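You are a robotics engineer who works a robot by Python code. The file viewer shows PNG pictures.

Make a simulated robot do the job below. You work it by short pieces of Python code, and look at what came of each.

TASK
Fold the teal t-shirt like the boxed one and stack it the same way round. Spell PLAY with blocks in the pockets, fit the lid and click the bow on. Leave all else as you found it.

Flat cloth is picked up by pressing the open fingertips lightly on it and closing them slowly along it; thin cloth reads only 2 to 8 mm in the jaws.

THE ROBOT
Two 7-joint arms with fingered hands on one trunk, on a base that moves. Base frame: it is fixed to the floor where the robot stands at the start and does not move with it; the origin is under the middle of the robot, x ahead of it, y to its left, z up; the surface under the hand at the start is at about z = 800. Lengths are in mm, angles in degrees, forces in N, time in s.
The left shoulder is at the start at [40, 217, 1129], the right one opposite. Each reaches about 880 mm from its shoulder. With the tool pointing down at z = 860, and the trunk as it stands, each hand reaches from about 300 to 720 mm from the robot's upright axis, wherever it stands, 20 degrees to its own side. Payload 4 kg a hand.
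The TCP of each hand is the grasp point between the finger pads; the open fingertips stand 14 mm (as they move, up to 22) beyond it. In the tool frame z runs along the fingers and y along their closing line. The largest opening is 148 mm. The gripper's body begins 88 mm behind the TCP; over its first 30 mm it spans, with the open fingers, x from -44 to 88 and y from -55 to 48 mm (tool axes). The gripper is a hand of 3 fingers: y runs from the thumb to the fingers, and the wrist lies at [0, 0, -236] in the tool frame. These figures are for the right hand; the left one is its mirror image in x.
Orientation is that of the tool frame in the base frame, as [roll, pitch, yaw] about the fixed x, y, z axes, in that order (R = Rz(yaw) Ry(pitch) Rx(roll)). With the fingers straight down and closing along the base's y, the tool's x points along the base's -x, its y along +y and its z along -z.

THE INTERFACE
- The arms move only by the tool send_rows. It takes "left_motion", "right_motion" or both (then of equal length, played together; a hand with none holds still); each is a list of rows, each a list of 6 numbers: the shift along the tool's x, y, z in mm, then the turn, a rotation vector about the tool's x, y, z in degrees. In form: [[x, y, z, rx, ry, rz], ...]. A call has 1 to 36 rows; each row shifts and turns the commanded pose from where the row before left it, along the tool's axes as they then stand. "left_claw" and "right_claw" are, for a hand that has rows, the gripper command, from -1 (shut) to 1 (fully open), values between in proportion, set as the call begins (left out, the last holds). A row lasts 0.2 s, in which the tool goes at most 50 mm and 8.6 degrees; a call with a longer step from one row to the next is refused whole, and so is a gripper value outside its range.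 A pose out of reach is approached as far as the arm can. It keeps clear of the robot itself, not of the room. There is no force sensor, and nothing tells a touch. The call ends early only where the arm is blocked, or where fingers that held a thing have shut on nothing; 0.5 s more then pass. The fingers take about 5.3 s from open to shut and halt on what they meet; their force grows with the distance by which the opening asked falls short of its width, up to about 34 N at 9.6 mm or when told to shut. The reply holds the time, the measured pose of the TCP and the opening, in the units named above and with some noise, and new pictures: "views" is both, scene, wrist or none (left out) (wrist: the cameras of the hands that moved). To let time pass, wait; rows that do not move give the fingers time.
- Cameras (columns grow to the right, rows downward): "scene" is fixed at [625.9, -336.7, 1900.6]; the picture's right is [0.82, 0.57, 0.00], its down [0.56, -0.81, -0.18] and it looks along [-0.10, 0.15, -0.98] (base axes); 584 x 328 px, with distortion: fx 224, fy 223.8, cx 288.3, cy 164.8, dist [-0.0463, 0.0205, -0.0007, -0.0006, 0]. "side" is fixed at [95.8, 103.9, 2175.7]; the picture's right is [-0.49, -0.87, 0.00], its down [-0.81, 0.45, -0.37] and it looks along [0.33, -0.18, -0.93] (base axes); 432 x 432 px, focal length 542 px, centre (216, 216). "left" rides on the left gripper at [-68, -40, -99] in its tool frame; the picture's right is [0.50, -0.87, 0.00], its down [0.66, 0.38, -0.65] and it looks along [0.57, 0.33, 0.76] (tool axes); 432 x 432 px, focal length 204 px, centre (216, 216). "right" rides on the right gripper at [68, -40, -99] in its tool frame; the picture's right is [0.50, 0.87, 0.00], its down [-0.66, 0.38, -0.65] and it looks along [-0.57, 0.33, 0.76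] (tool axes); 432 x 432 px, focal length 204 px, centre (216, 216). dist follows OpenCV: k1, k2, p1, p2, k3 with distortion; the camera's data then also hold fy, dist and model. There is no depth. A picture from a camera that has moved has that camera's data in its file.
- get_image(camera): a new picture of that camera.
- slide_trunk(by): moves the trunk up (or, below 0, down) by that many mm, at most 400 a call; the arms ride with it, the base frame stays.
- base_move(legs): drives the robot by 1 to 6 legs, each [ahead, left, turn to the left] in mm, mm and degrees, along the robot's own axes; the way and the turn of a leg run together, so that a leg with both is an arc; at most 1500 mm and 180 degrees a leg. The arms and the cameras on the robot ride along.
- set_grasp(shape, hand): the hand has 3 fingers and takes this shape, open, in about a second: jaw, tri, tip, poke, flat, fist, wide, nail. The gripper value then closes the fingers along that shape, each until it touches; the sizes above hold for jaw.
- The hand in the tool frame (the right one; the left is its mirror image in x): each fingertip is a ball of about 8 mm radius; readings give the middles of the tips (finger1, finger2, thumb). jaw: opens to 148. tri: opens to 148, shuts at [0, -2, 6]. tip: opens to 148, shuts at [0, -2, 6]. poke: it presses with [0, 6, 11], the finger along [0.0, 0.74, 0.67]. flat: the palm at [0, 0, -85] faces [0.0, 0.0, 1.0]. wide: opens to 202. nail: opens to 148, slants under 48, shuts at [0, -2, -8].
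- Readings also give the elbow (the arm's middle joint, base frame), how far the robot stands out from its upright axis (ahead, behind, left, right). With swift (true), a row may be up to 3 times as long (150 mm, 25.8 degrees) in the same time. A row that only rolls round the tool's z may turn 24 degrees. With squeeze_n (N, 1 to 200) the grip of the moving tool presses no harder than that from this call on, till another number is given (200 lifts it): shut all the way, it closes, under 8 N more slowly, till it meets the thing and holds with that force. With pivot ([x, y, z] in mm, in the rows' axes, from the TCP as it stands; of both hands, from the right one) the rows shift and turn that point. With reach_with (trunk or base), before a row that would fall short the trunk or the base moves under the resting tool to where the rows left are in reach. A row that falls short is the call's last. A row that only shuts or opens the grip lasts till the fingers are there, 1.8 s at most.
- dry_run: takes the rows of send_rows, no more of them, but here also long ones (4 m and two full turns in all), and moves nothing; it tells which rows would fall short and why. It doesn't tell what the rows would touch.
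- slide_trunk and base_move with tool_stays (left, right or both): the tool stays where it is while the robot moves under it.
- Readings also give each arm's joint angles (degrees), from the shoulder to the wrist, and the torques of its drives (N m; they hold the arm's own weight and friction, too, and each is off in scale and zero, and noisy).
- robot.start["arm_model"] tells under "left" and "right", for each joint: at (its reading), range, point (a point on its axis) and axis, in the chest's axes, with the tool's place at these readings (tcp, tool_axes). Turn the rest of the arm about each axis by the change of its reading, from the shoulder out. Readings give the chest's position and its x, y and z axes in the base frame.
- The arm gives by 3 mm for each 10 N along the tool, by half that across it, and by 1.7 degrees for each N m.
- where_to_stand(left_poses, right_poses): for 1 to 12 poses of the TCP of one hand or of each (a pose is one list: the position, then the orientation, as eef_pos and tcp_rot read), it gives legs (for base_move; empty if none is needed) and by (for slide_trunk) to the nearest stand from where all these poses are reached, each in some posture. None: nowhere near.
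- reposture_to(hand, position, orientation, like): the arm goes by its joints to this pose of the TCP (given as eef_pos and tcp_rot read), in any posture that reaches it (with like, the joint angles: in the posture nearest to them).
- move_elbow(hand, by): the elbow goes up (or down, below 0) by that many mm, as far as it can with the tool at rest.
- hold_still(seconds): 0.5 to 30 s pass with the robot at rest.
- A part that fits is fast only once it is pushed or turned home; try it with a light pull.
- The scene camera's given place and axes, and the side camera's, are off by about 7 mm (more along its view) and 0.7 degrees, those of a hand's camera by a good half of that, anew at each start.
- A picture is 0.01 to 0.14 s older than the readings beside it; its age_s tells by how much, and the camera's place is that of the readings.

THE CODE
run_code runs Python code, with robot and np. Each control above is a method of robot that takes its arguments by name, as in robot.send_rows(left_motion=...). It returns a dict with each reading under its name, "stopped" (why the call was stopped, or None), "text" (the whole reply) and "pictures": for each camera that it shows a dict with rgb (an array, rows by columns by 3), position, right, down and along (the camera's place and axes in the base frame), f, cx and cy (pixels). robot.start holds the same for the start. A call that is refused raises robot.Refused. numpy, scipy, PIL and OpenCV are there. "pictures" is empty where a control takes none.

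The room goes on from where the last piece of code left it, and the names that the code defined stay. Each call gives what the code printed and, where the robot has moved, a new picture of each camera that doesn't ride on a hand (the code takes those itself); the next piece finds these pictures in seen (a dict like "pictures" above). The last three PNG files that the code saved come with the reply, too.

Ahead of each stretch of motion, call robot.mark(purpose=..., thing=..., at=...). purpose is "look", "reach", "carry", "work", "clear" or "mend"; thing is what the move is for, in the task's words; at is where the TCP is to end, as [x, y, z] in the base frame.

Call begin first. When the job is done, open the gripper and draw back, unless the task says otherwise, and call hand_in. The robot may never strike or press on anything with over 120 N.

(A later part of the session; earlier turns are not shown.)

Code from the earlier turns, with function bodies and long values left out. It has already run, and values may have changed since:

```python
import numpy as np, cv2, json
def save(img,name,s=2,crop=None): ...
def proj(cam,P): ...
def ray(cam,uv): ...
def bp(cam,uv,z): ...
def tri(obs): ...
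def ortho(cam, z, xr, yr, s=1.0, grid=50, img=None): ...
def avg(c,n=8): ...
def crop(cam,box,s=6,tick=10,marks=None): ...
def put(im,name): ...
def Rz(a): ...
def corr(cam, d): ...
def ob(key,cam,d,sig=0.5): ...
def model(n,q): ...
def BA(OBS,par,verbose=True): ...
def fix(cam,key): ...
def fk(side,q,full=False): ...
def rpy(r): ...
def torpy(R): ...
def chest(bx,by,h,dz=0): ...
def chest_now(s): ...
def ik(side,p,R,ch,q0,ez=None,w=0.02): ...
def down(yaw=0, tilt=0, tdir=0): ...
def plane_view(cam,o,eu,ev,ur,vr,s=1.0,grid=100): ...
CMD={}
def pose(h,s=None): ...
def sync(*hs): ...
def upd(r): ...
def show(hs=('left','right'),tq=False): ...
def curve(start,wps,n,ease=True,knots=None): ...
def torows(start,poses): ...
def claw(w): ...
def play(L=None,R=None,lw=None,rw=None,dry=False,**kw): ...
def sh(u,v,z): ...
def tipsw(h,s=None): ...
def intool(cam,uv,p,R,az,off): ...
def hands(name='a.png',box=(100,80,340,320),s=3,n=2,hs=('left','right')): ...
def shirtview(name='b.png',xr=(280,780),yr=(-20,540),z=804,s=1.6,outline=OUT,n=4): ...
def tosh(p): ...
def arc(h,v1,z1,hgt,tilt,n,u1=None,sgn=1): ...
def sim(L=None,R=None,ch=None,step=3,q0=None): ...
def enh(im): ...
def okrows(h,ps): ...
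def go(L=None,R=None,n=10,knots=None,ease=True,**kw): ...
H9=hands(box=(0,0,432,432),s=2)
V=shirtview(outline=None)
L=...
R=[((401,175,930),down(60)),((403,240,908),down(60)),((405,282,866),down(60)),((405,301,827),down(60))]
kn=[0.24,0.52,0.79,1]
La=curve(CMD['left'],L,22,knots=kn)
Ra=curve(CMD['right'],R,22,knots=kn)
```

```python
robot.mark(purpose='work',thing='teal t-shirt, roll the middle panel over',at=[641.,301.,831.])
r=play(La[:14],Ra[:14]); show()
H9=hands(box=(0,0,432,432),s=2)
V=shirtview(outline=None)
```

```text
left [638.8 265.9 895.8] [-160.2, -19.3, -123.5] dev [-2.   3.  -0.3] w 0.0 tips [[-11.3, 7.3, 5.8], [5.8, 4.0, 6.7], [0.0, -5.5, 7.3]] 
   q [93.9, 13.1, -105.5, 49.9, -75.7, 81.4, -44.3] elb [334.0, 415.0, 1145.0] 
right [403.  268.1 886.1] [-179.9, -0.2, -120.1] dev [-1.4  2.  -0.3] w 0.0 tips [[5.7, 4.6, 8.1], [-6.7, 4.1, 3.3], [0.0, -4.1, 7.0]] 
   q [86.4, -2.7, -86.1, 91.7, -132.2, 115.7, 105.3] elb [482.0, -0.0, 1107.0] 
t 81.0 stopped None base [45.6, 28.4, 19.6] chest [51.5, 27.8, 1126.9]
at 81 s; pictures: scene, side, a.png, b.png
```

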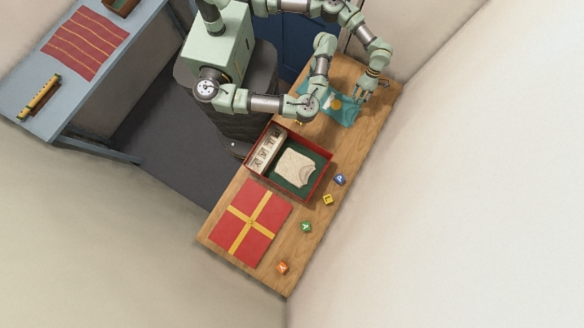

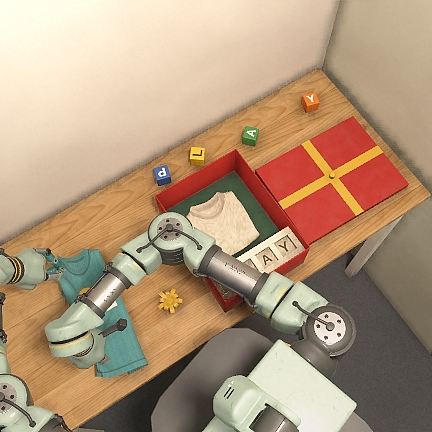

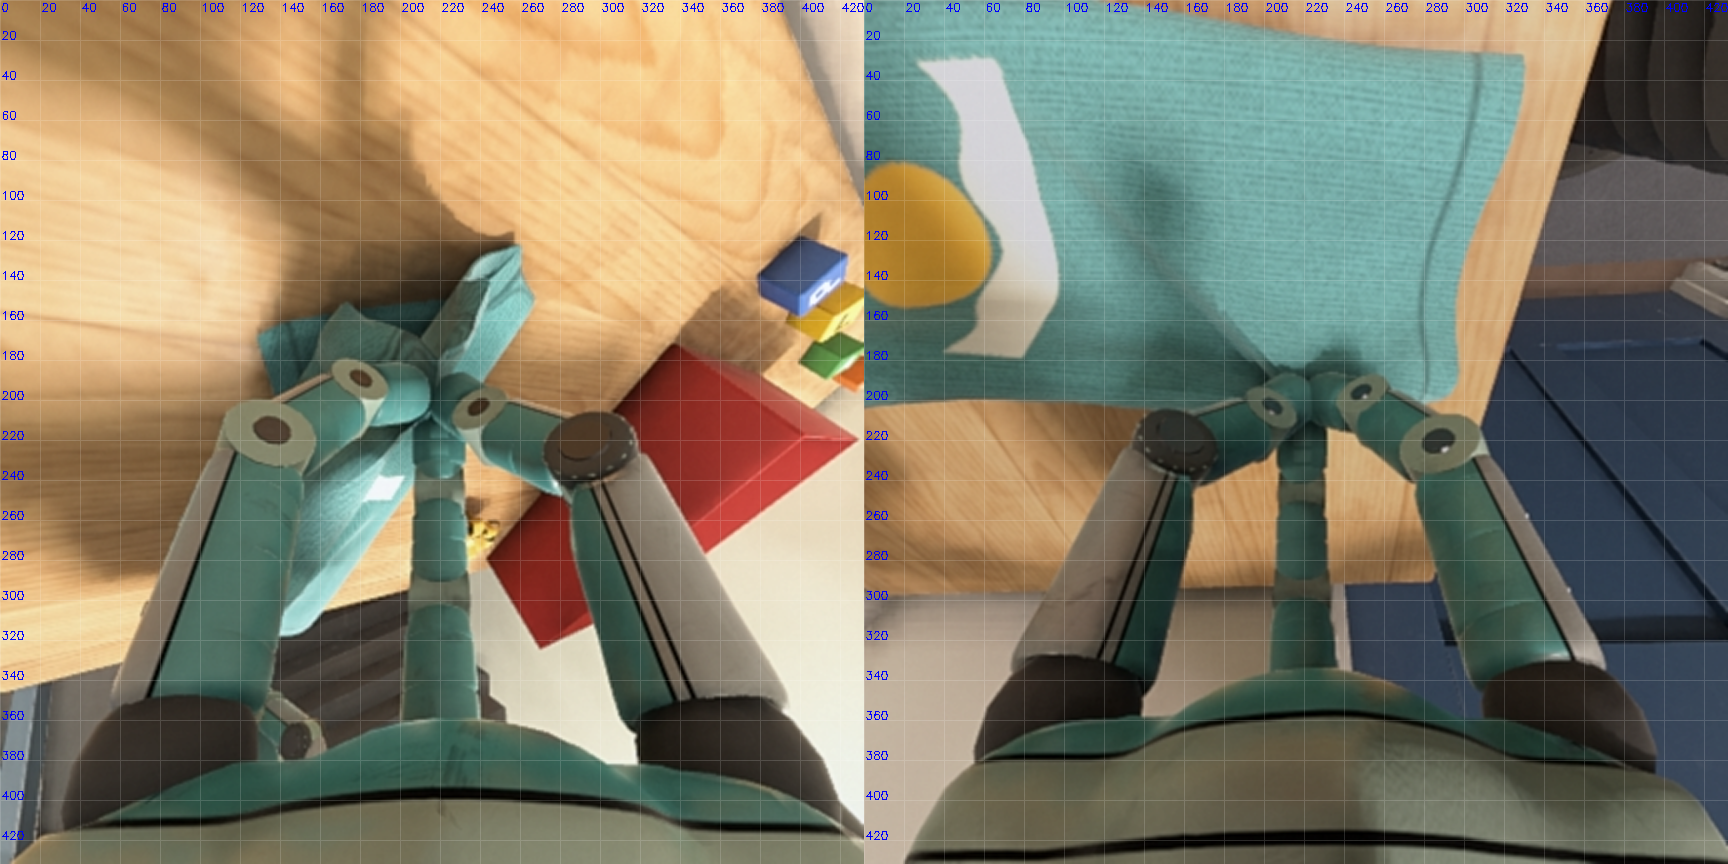

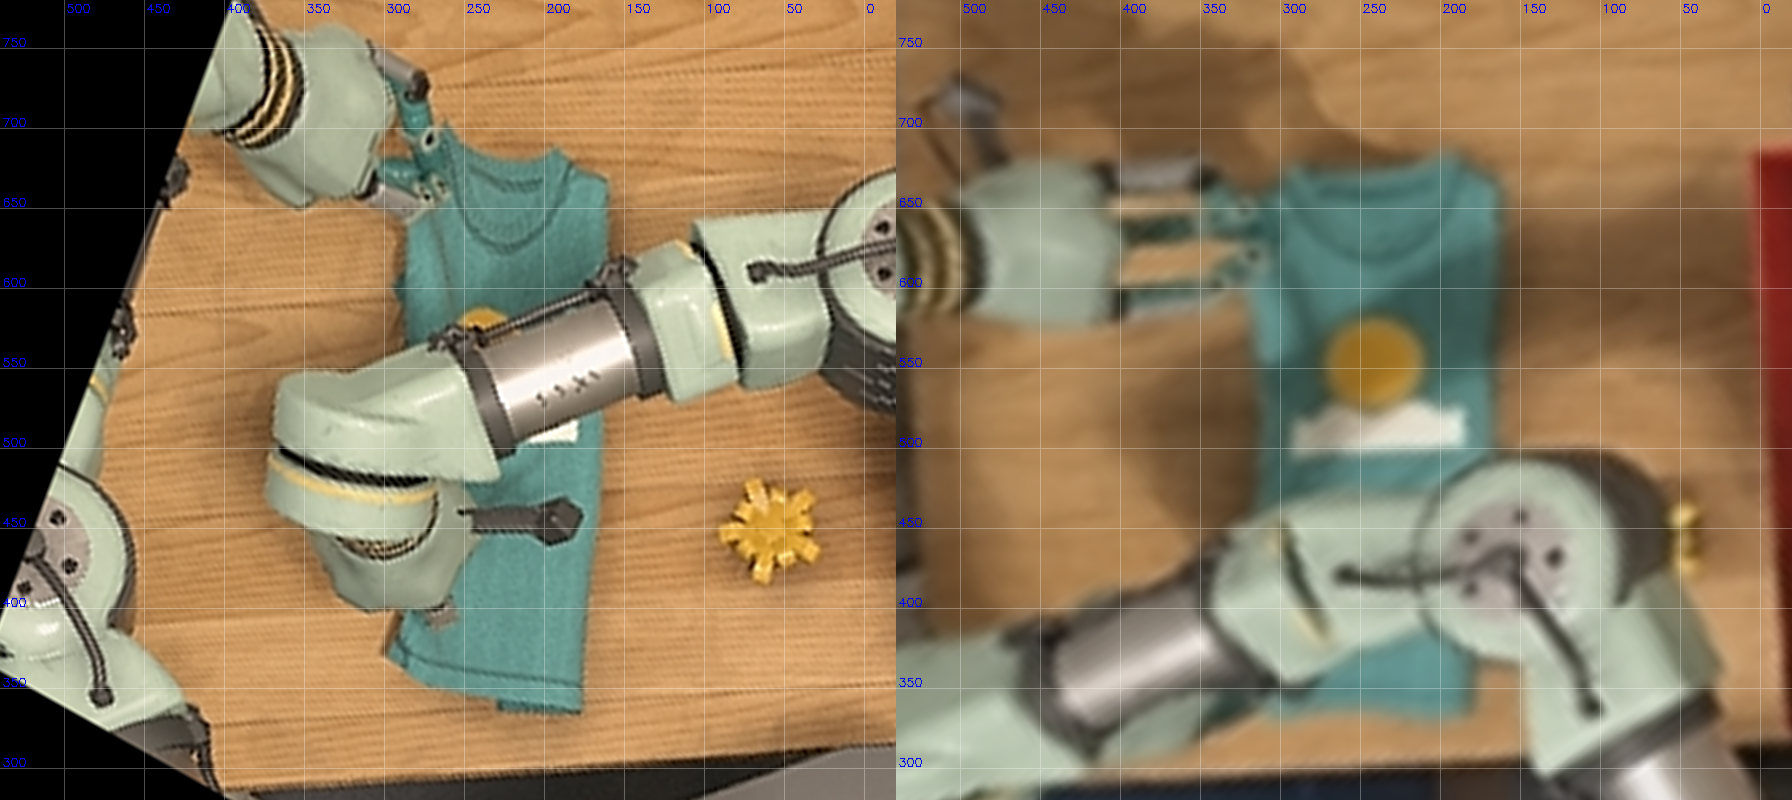

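```python
r=play(La[14:],Ra[14:]); show()
H9=hands(box=(0,0,432,432),s=2)
V=shirtview(outline=None)
```

```text
left [639.5 303.8 830.6] [-157.1, -16.8, -123.5] dev [-1.5  2.8 -0.4] w 0.0 tips [[-11.3, 7.3, 5.8], [5.8, 4.0, 6.7], [0.0, -5.5, 7.3]] 
   q [87.2, 16.8, -104.4, 49.9, -76.7, 72.9, -46.8] elb [322.0, 435.0, 1103.0] 
right [404.  302.8 826.5] [-180.0, -0.2, -120.1] dev [-1.   1.8 -0.5] w 0.0 tips [[5.7, 4.6, 8.1], [-6.7, 4.1, 3.3], [0.0, -4.1, 7.0]] 
   q [80.7, -8.0, -89.8, 81.5, -135.0, 109.8, 103.6] elb [462.0, 28.0, 1070.0] 
t 83.0 stopped None base [45.6, 28.4, 19.6] chest [51.3, 28.3, 1126.9]
at 83 s; pictures: scene, side, a.png, b.png
```

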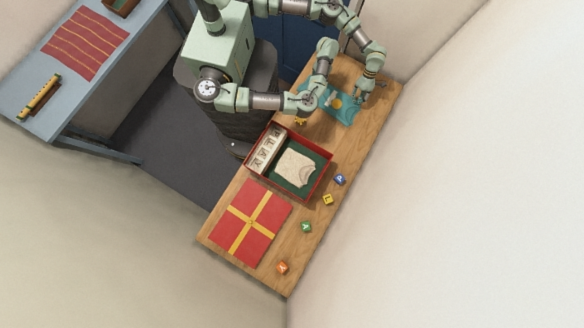

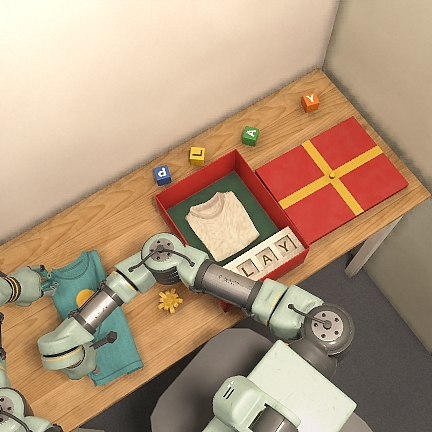

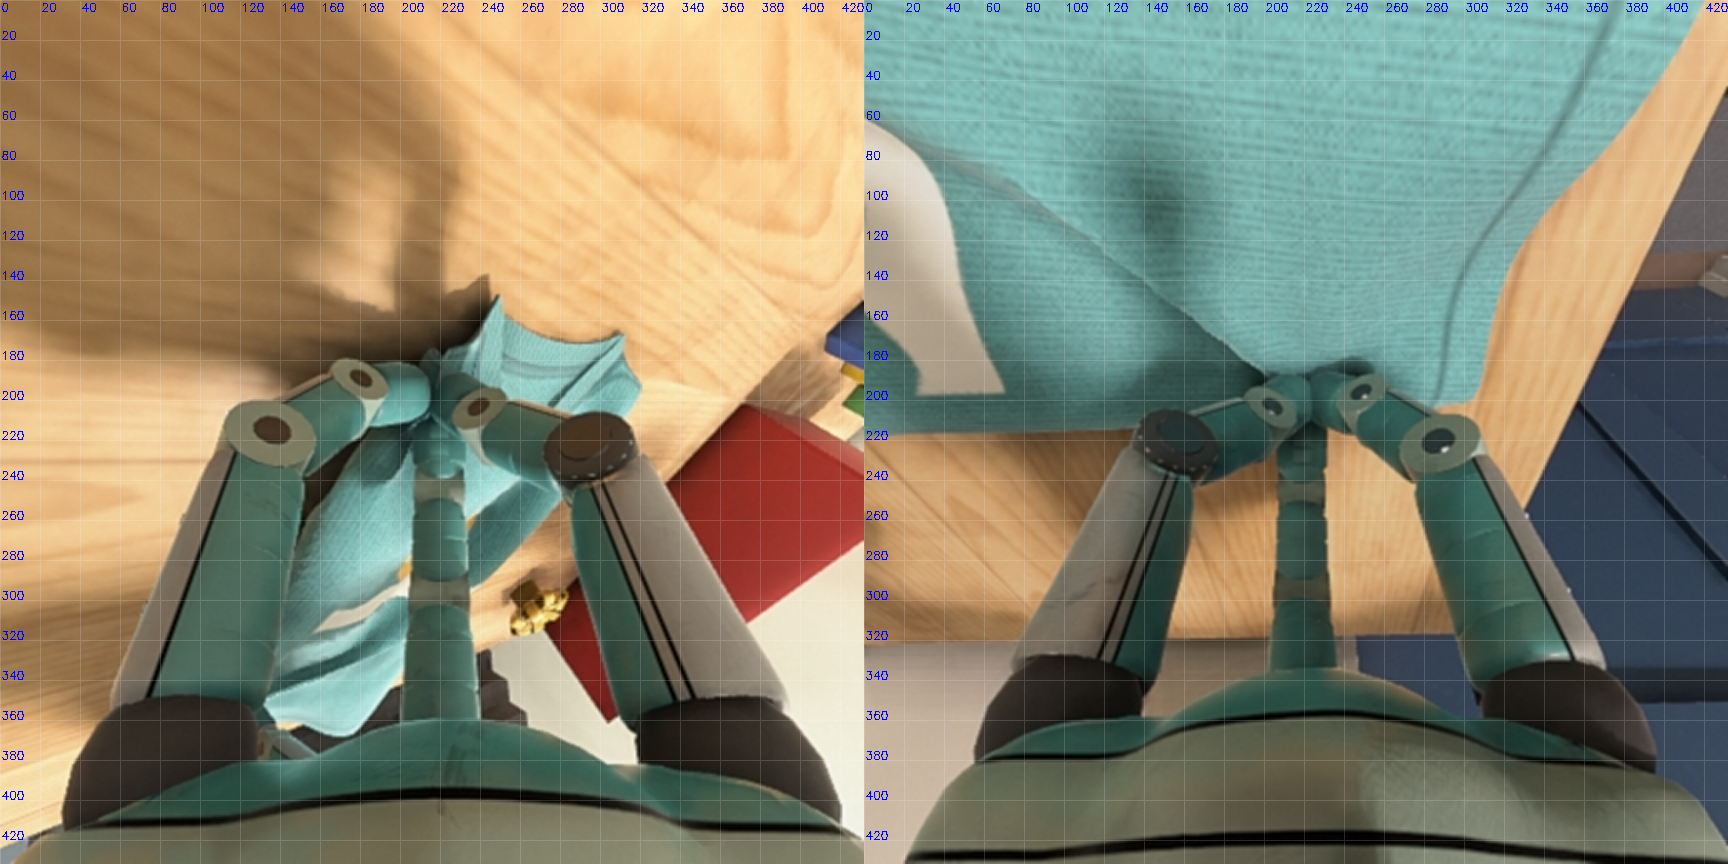

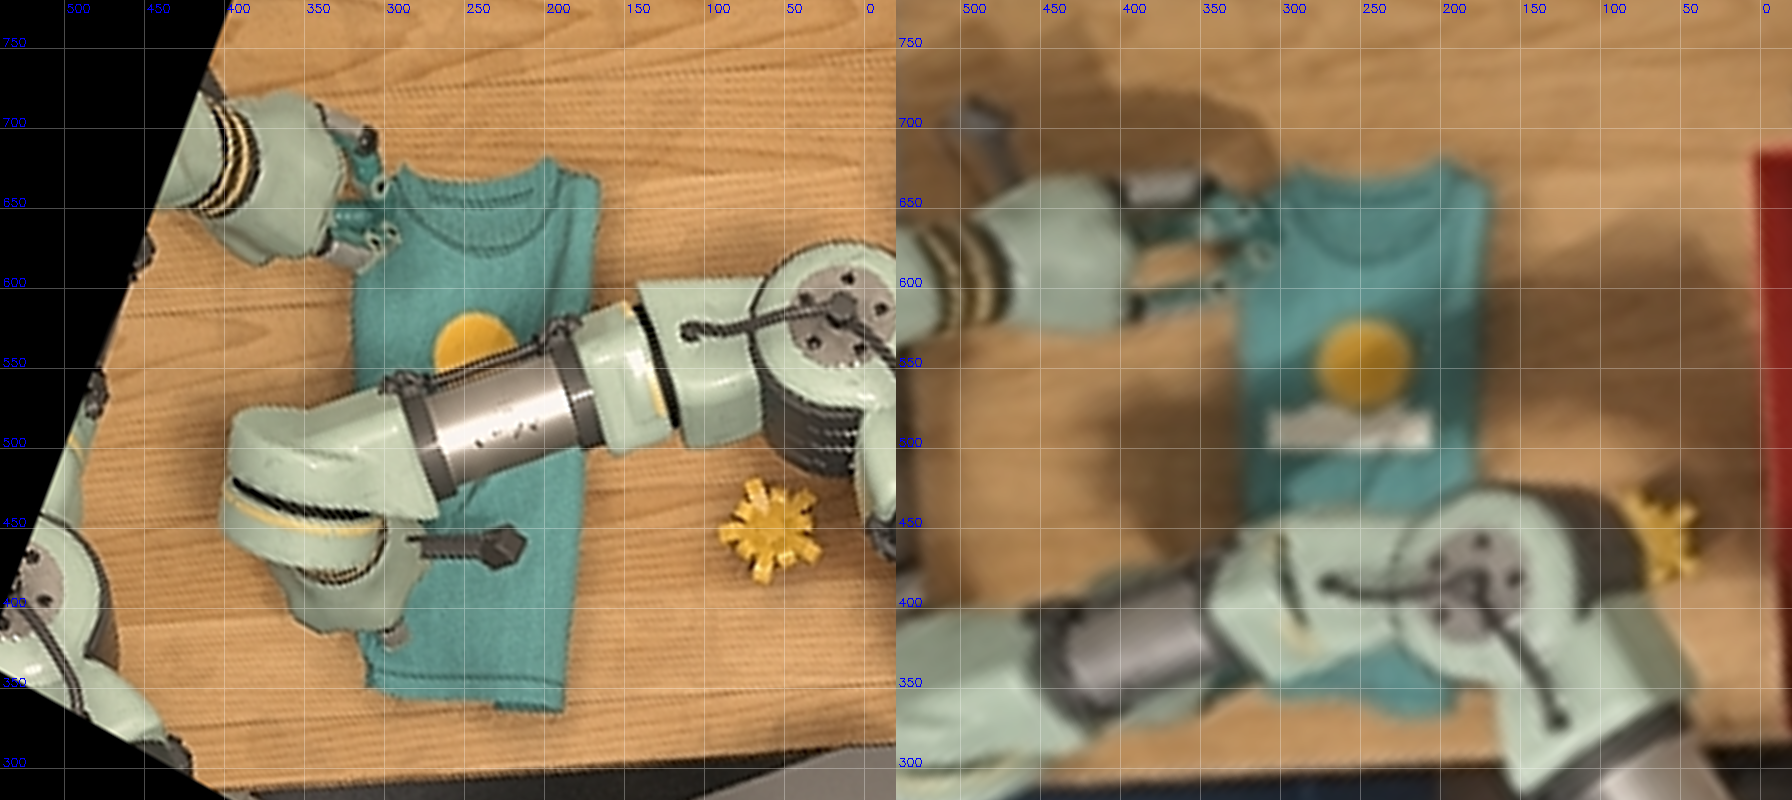

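```python
robot.mark(purpose='clear',thing='teal t-shirt, folded edge',at=[641.,325.,870.])
pl,Rl=CMD['left']; pr,Rr=CMD['right']
r=go([(pl+[0,5,0],Rl)],[(pr+[0,4,0],Rr)],n=5,lw=22,rw=20,ease=False,squeeze_n=200)
r=go([(pl+[0,20,10],Rl),(pl+[-5,24,45],down(55,22,112))],[(pr+[0,12,12],Rr),(pr+[3,5,48],down(62))],n=6,knots=[0.45,1])
robot.mark(purpose='reach',thing='teal t-shirt, middle of both side edges',at=[500.,310.,870.])
L=[((590,335,885),down(45,14,100)),((505,335,885),down(30,6,90))]; R=[((440,230,890),down(75)),((495,160,885),down(90,6,-90))]
sim(curve(CMD['left'],L,12),curve(CMD['right'],R,12),step=4);
r=go(L,R,n=12,lw=34,rw=34); show()
H9=hands(box=(0,0,432,432),s=2)
V=shirtview(outline=None)
```

```text
3 left [599. 334. 885.] [  97.   18. -112.   58.  -83.   83.  -54.] 0.0 elb [ 315.  447. 1163.] wr [ 585.  396. 1112.]
3 right [425. 259. 887.] [  87.   -0.  -87.   90. -131.  114.   92.] 0.0 elb [ 490.  -12. 1110.] wr [ 425.  259. 1123.]
7 left [544. 335. 885.] [ 102.   24. -115.   76.  -89.   81.  -51.] 0.0 elb [ 290.  476. 1188.] wr [ 541.  374. 1117.]
7 right [461. 198. 890.] [  87.   12.  -87.  100. -129.  110.   80.] 0.0 elb [ 515.  -86. 1113.] wr [ 460.  188. 1125.]
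11 left [505. 335. 885.] [ 105.   27. -117.   88.  -93.   80.  -49.] 0.0 elb [ 273.  491. 1204.] wr [ 505.  360. 1119.]
11 right [495. 160. 885.] [  86.   21.  -87.  103. -127.  105.   69.] 0.0 elb [ 522. -143. 1109.] wr [ 495.  135. 1119.]
left [502.7 336.7 884.6] [-174.7, -3.0, -150.2] dev [-2.3  1.7 -0.4] w 33.6 tips [[-21.7, 11.8, 5.9], [21.8, 13.3, 5.4], [-0.2, -24.4, 6.3]] 
   q [105.5, 28.6, -117.0, 90.3, -93.4, 79.6, -47.9] elb [267.0, 494.0, 1206.0] 
right [494.4 161.4 884.7] [-179.7, 5.8, -89.9] dev [-0.6  1.4 -0.3] w 33.5 tips [[22.2, 11.8, 6.4], [-22.1, 12.3, 6.1], [0.7, -24.8, 6.3]] 
   q [87.2, 20.6, -87.7, 104.2, -126.8, 104.3, 70.3] elb [522.0, -142.0, 1114.0] 
t 91.2 stopped None base [45.6, 28.4, 19.6] chest [51.3, 27.3, 1128.9]
at 91 s; pictures: scene, side, a.png, b.png
```

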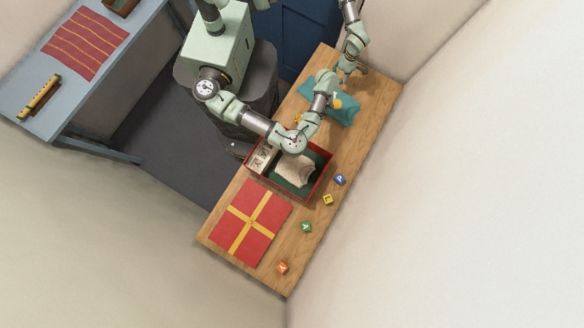

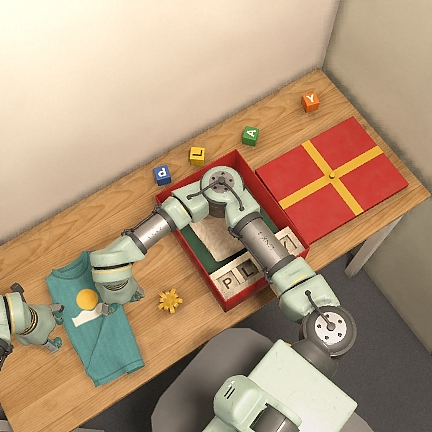

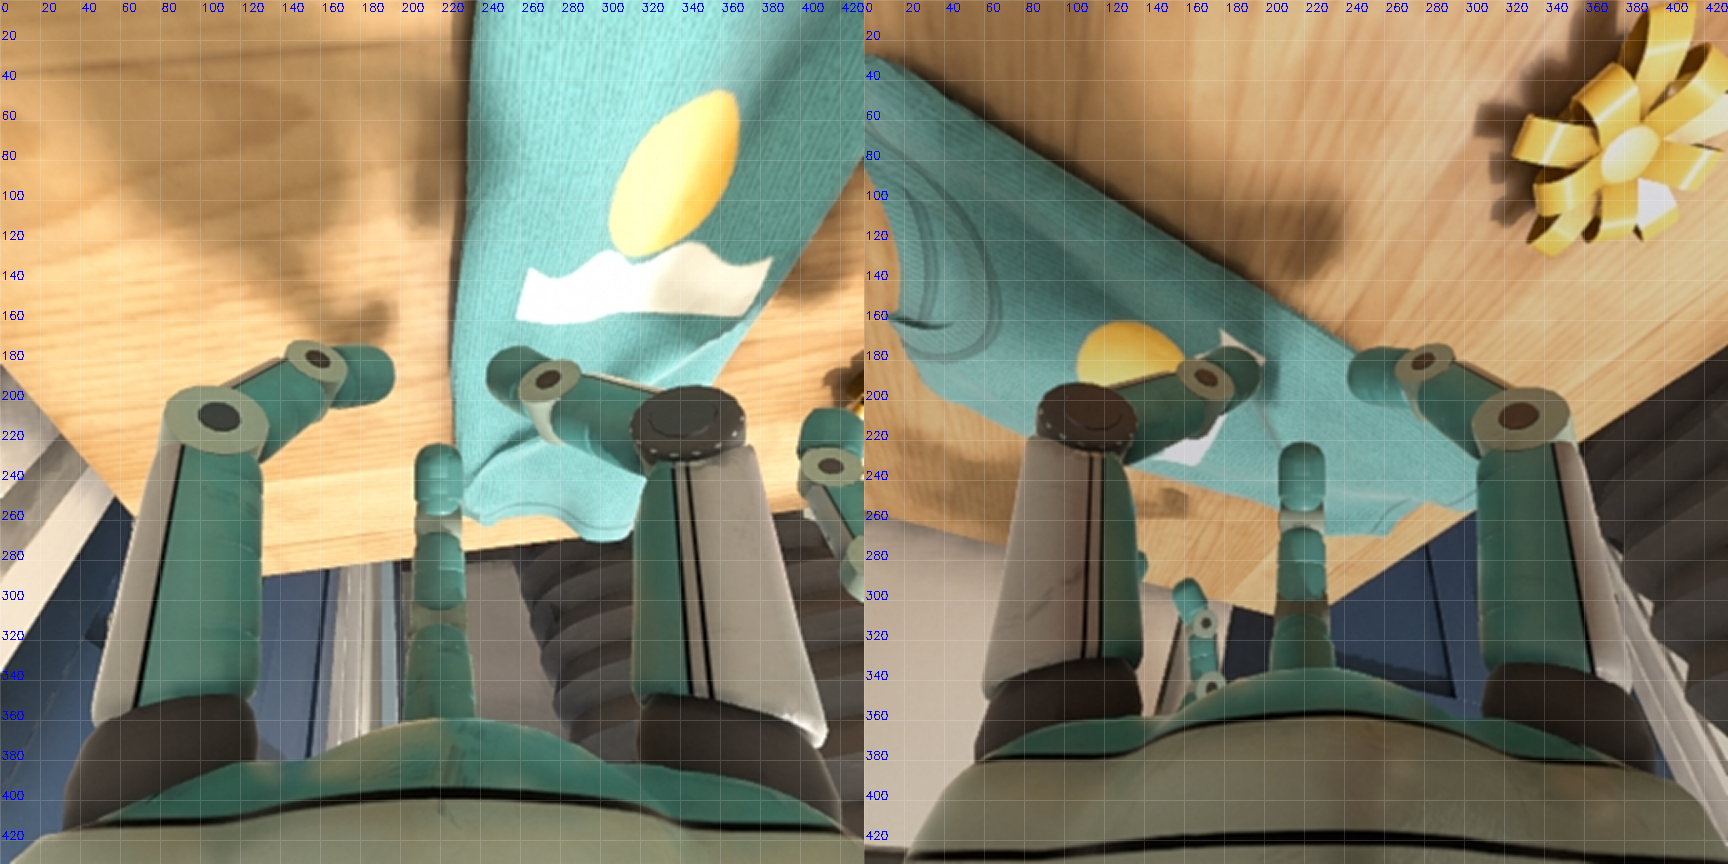

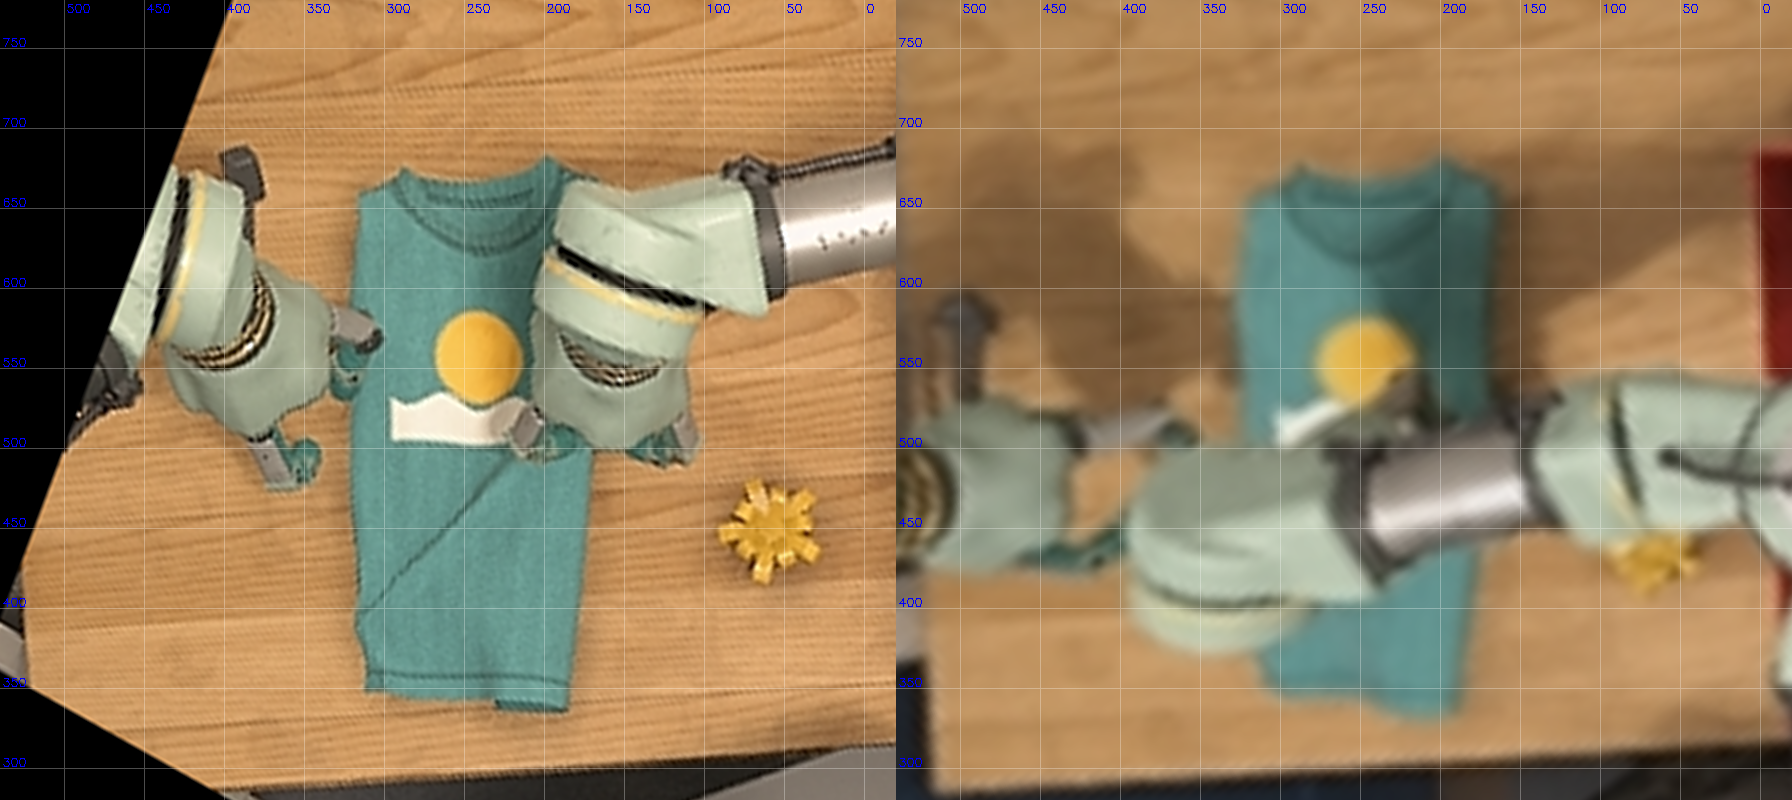

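```python
RLm=down(28.4); RRm=down(88.4)
gL=np.array([502.5,301,0.]); gR=np.array([499.5,187,0.])
L=[(gL+[0,4,845],RLm),(gL+[0,0,824],RLm)]; R=[(gR+[0,-4,845],RRm),(gR+[0,0,824],RRm)]
sim(curve(CMD['left'],L,8),curve(CMD['right'],R,8),step=8);
r=go(L,R,n=8,dry=True)
cl=fix(H9['left'],'left'); cr=fix(H9['right'],'right')
put(np.hstack([ortho(cl,810,(400,620),(140,350),3.6,grid=20),ortho(cr,810,(400,620),(140,350),3.6,grid=20)]),'a.png')
```

```text
7 left [502. 301. 824.] [ 100.   21. -120.   91. -101.   75.  -37.] 0.0 elb [ 304.  459. 1177.] wr [ 502.  301. 1060.]
7 right [500. 187. 824.] [  83.   13.  -93.   92. -129.  103.   68.] 0.0 elb [ 513.  -91. 1085.] wr [ 499.  187. 1060.]
DRY every row is in reach
left fingertips at the last pose, as now bent (base frame): [[514.0, 324.0, 817.0], [475.0, 304.0, 817.0], [513.0, 281.0, 818.0]]
right fingertips at the last pose, as now bent (base frame): [[486.0, 167.0, 818.0], [487.0, 211.0, 818.0], [524.0, 188.0, 818.0]]
at 91 s; pictures: scene, side, a.png
```

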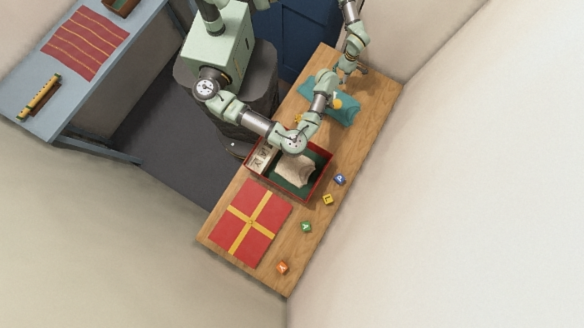

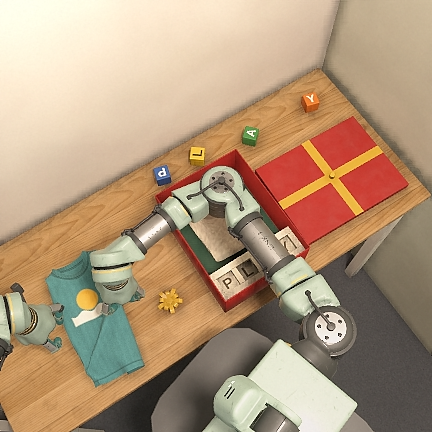

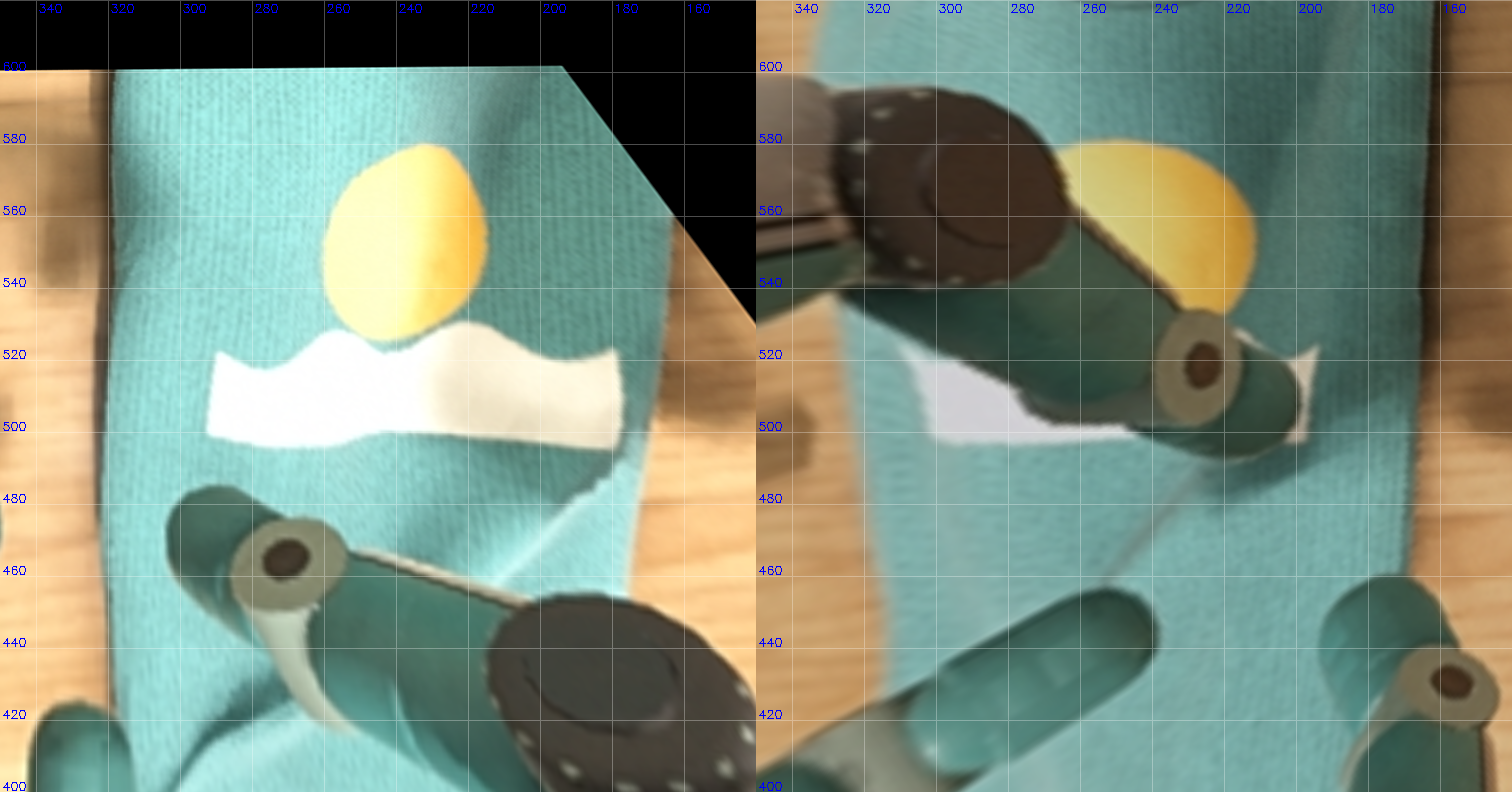

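```python
gL=np.array([502.5,298.5,0.]); gR=np.array([499.5,187,0.])
robot.mark(purpose='reach',thing='teal t-shirt, middle of both side edges',at=[502.,299.,816.])
L=[(gL+[0,4,845],RLm),(gL+[0,0,824],RLm),(gL+[0,0,816],RLm)]; R=[(gR+[0,-4,845],RRm),(gR+[0,0,824],RRm),(gR+[0,0,816],RRm)]
r=go(L,R,n=12,knots=[0.5,0.8,1]); show()
H9=hands(box=(40,60,400,340),s=2)
```

```text
left [501.1 299.8 817.3] [-179.8, 0.0, -151.7] dev [-1.4  1.3  1.3] w 33.5 tips [[-21.7, 11.8, 5.9], [21.2, 13.7, 6.2], [-0.1, -24.5, 6.1]] 
   q [100.5, 20.9, -121.2, 91.9, -100.6, 73.5, -35.7] elb [303.0, 459.0, 1179.0] 
right [499.3 189.  818.2] [-179.8, -0.1, -91.4] dev [-0.2  2.   2.2] w 33.7 tips [[22.2, 11.8, 6.4], [-21.6, 11.8, 4.5], [0.7, -24.8, 6.3]] 
   q [83.0, 12.2, -93.6, 91.9, -129.6, 102.8, 69.2] elb [512.0, -90.0, 1084.0] 
t 94.2 stopped None base [45.6, 28.4, 19.6] chest [50.4, 26.8, 1129.3]
at 94 s; pictures: scene, side, a.png
```

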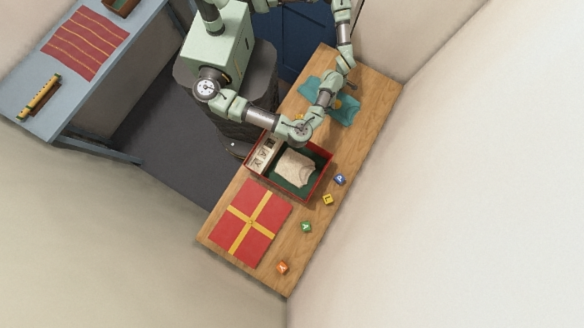

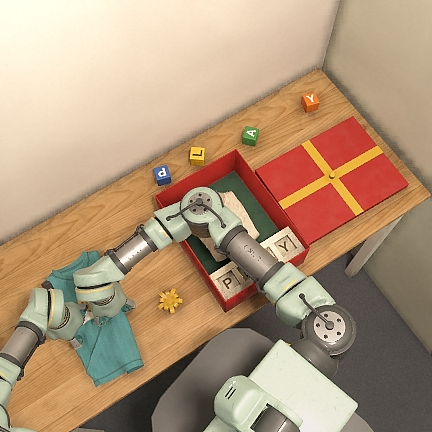

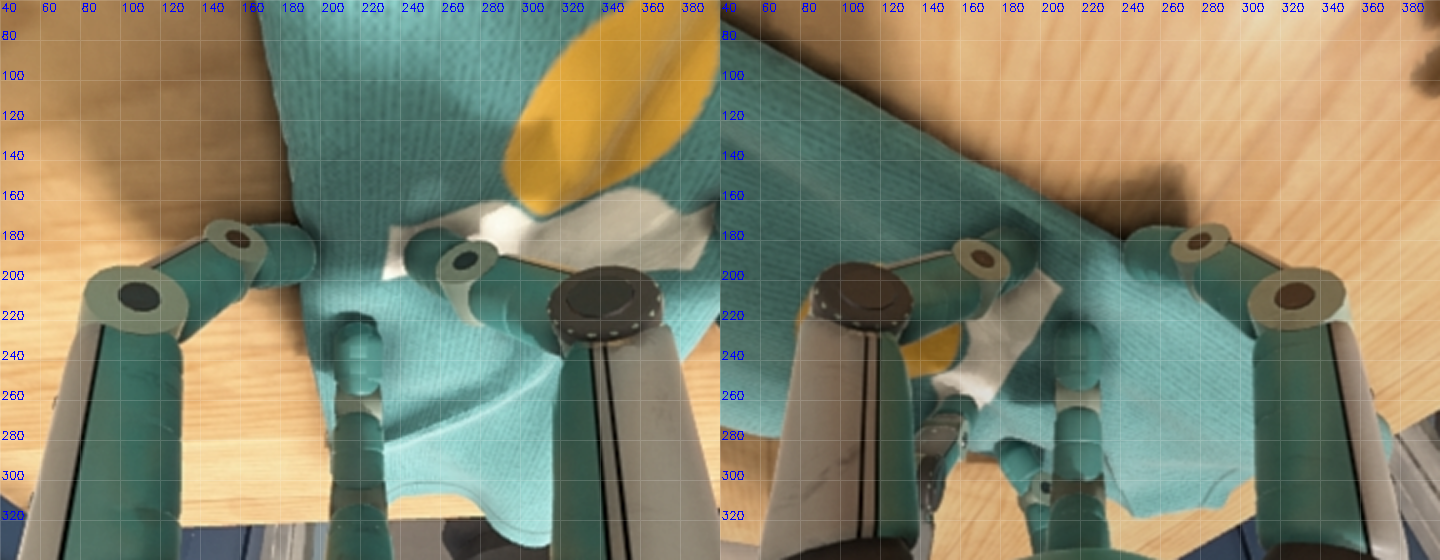

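```python
robot.mark(purpose='work',thing='teal t-shirt, pinch at the half-fold line',at=[502.,299.,816.])
r=go([(gL+[0,-1,816],RLm)],[(gR+[0,1,816],RRm)],n=8,ease=False,lw=0,rw=0,squeeze_n=14); show()
H9=hands(box=(40,60,400,340),s=2)
robot.mark(purpose='work',thing='teal t-shirt, lift at the middle so it folds in half',at=[502.,299.,880.])
r=go([(gL+[0,-1,880],RLm)],[(gR+[0,1,880],RRm)],n=10); show()
H10=hands('b.png',box=(0,0,432,432),s=2)
V=shirtview('c.png',outline=None)
```

```text
left [500.9 299.1 817.9] [-179.8, 0.0, -151.7] dev [-1.6  1.6  1.9] w 1.0 tips [[-8.1, 2.8, 6.5], [8.7, 3.2, 6.5], [0.0, -10.9, 6.1]] 
   q [100.6, 20.8, -121.2, 92.1, -100.6, 73.6, -35.5] elb [303.0, 458.0, 1179.0] 
right [499.4 190.  818.7] [-179.7, 0.0, -91.3] dev [-0.1  2.   2.7] w 1.5 tips [[7.6, 6.0, 7.6], [-10.4, 5.6, 6.2], [0.7, -8.9, 5.1]] 
   q [83.0, 12.1, -93.6, 91.9, -129.6, 102.8, 69.1] elb [512.0, -90.0, 1084.0] 
t 97.6 stopped None base [45.6, 28.4, 19.6] chest [50.5, 27.1, 1129.3]
left [500.3 298.8 879.8] [-179.9, -0.1, -151.7] dev [-2.2  1.3 -0.2] w 0.8 tips [[-7.3, 2.3, 6.8], [8.7, 3.2, 6.5], [0.1, -11.1, 4.9]] 
   q [107.1, 21.8, -119.4, 93.9, -97.0, 79.0, -38.8] elb [292.0, 460.0, 1220.0] 
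right [498.8 189.9 880.3] [-179.9, -0.2, -91.4] dev [-0.7  1.9  0.3] w 1.5 tips [[7.6, 6.0, 7.6], [-9.0, 5.2, 5.8], [0.7, -8.9, 5.1]] 
   q [88.5, 12.4, -90.1, 93.4, -127.0, 109.2, 66.9] elb [515.0, -90.0, 1122.0] 
t 100.3 stopped None base [45.6, 28.4, 19.6] chest [51.3, 27.4, 1130.7]
at 100 s; pictures: scene, side, a.png, b.png, c.png
```

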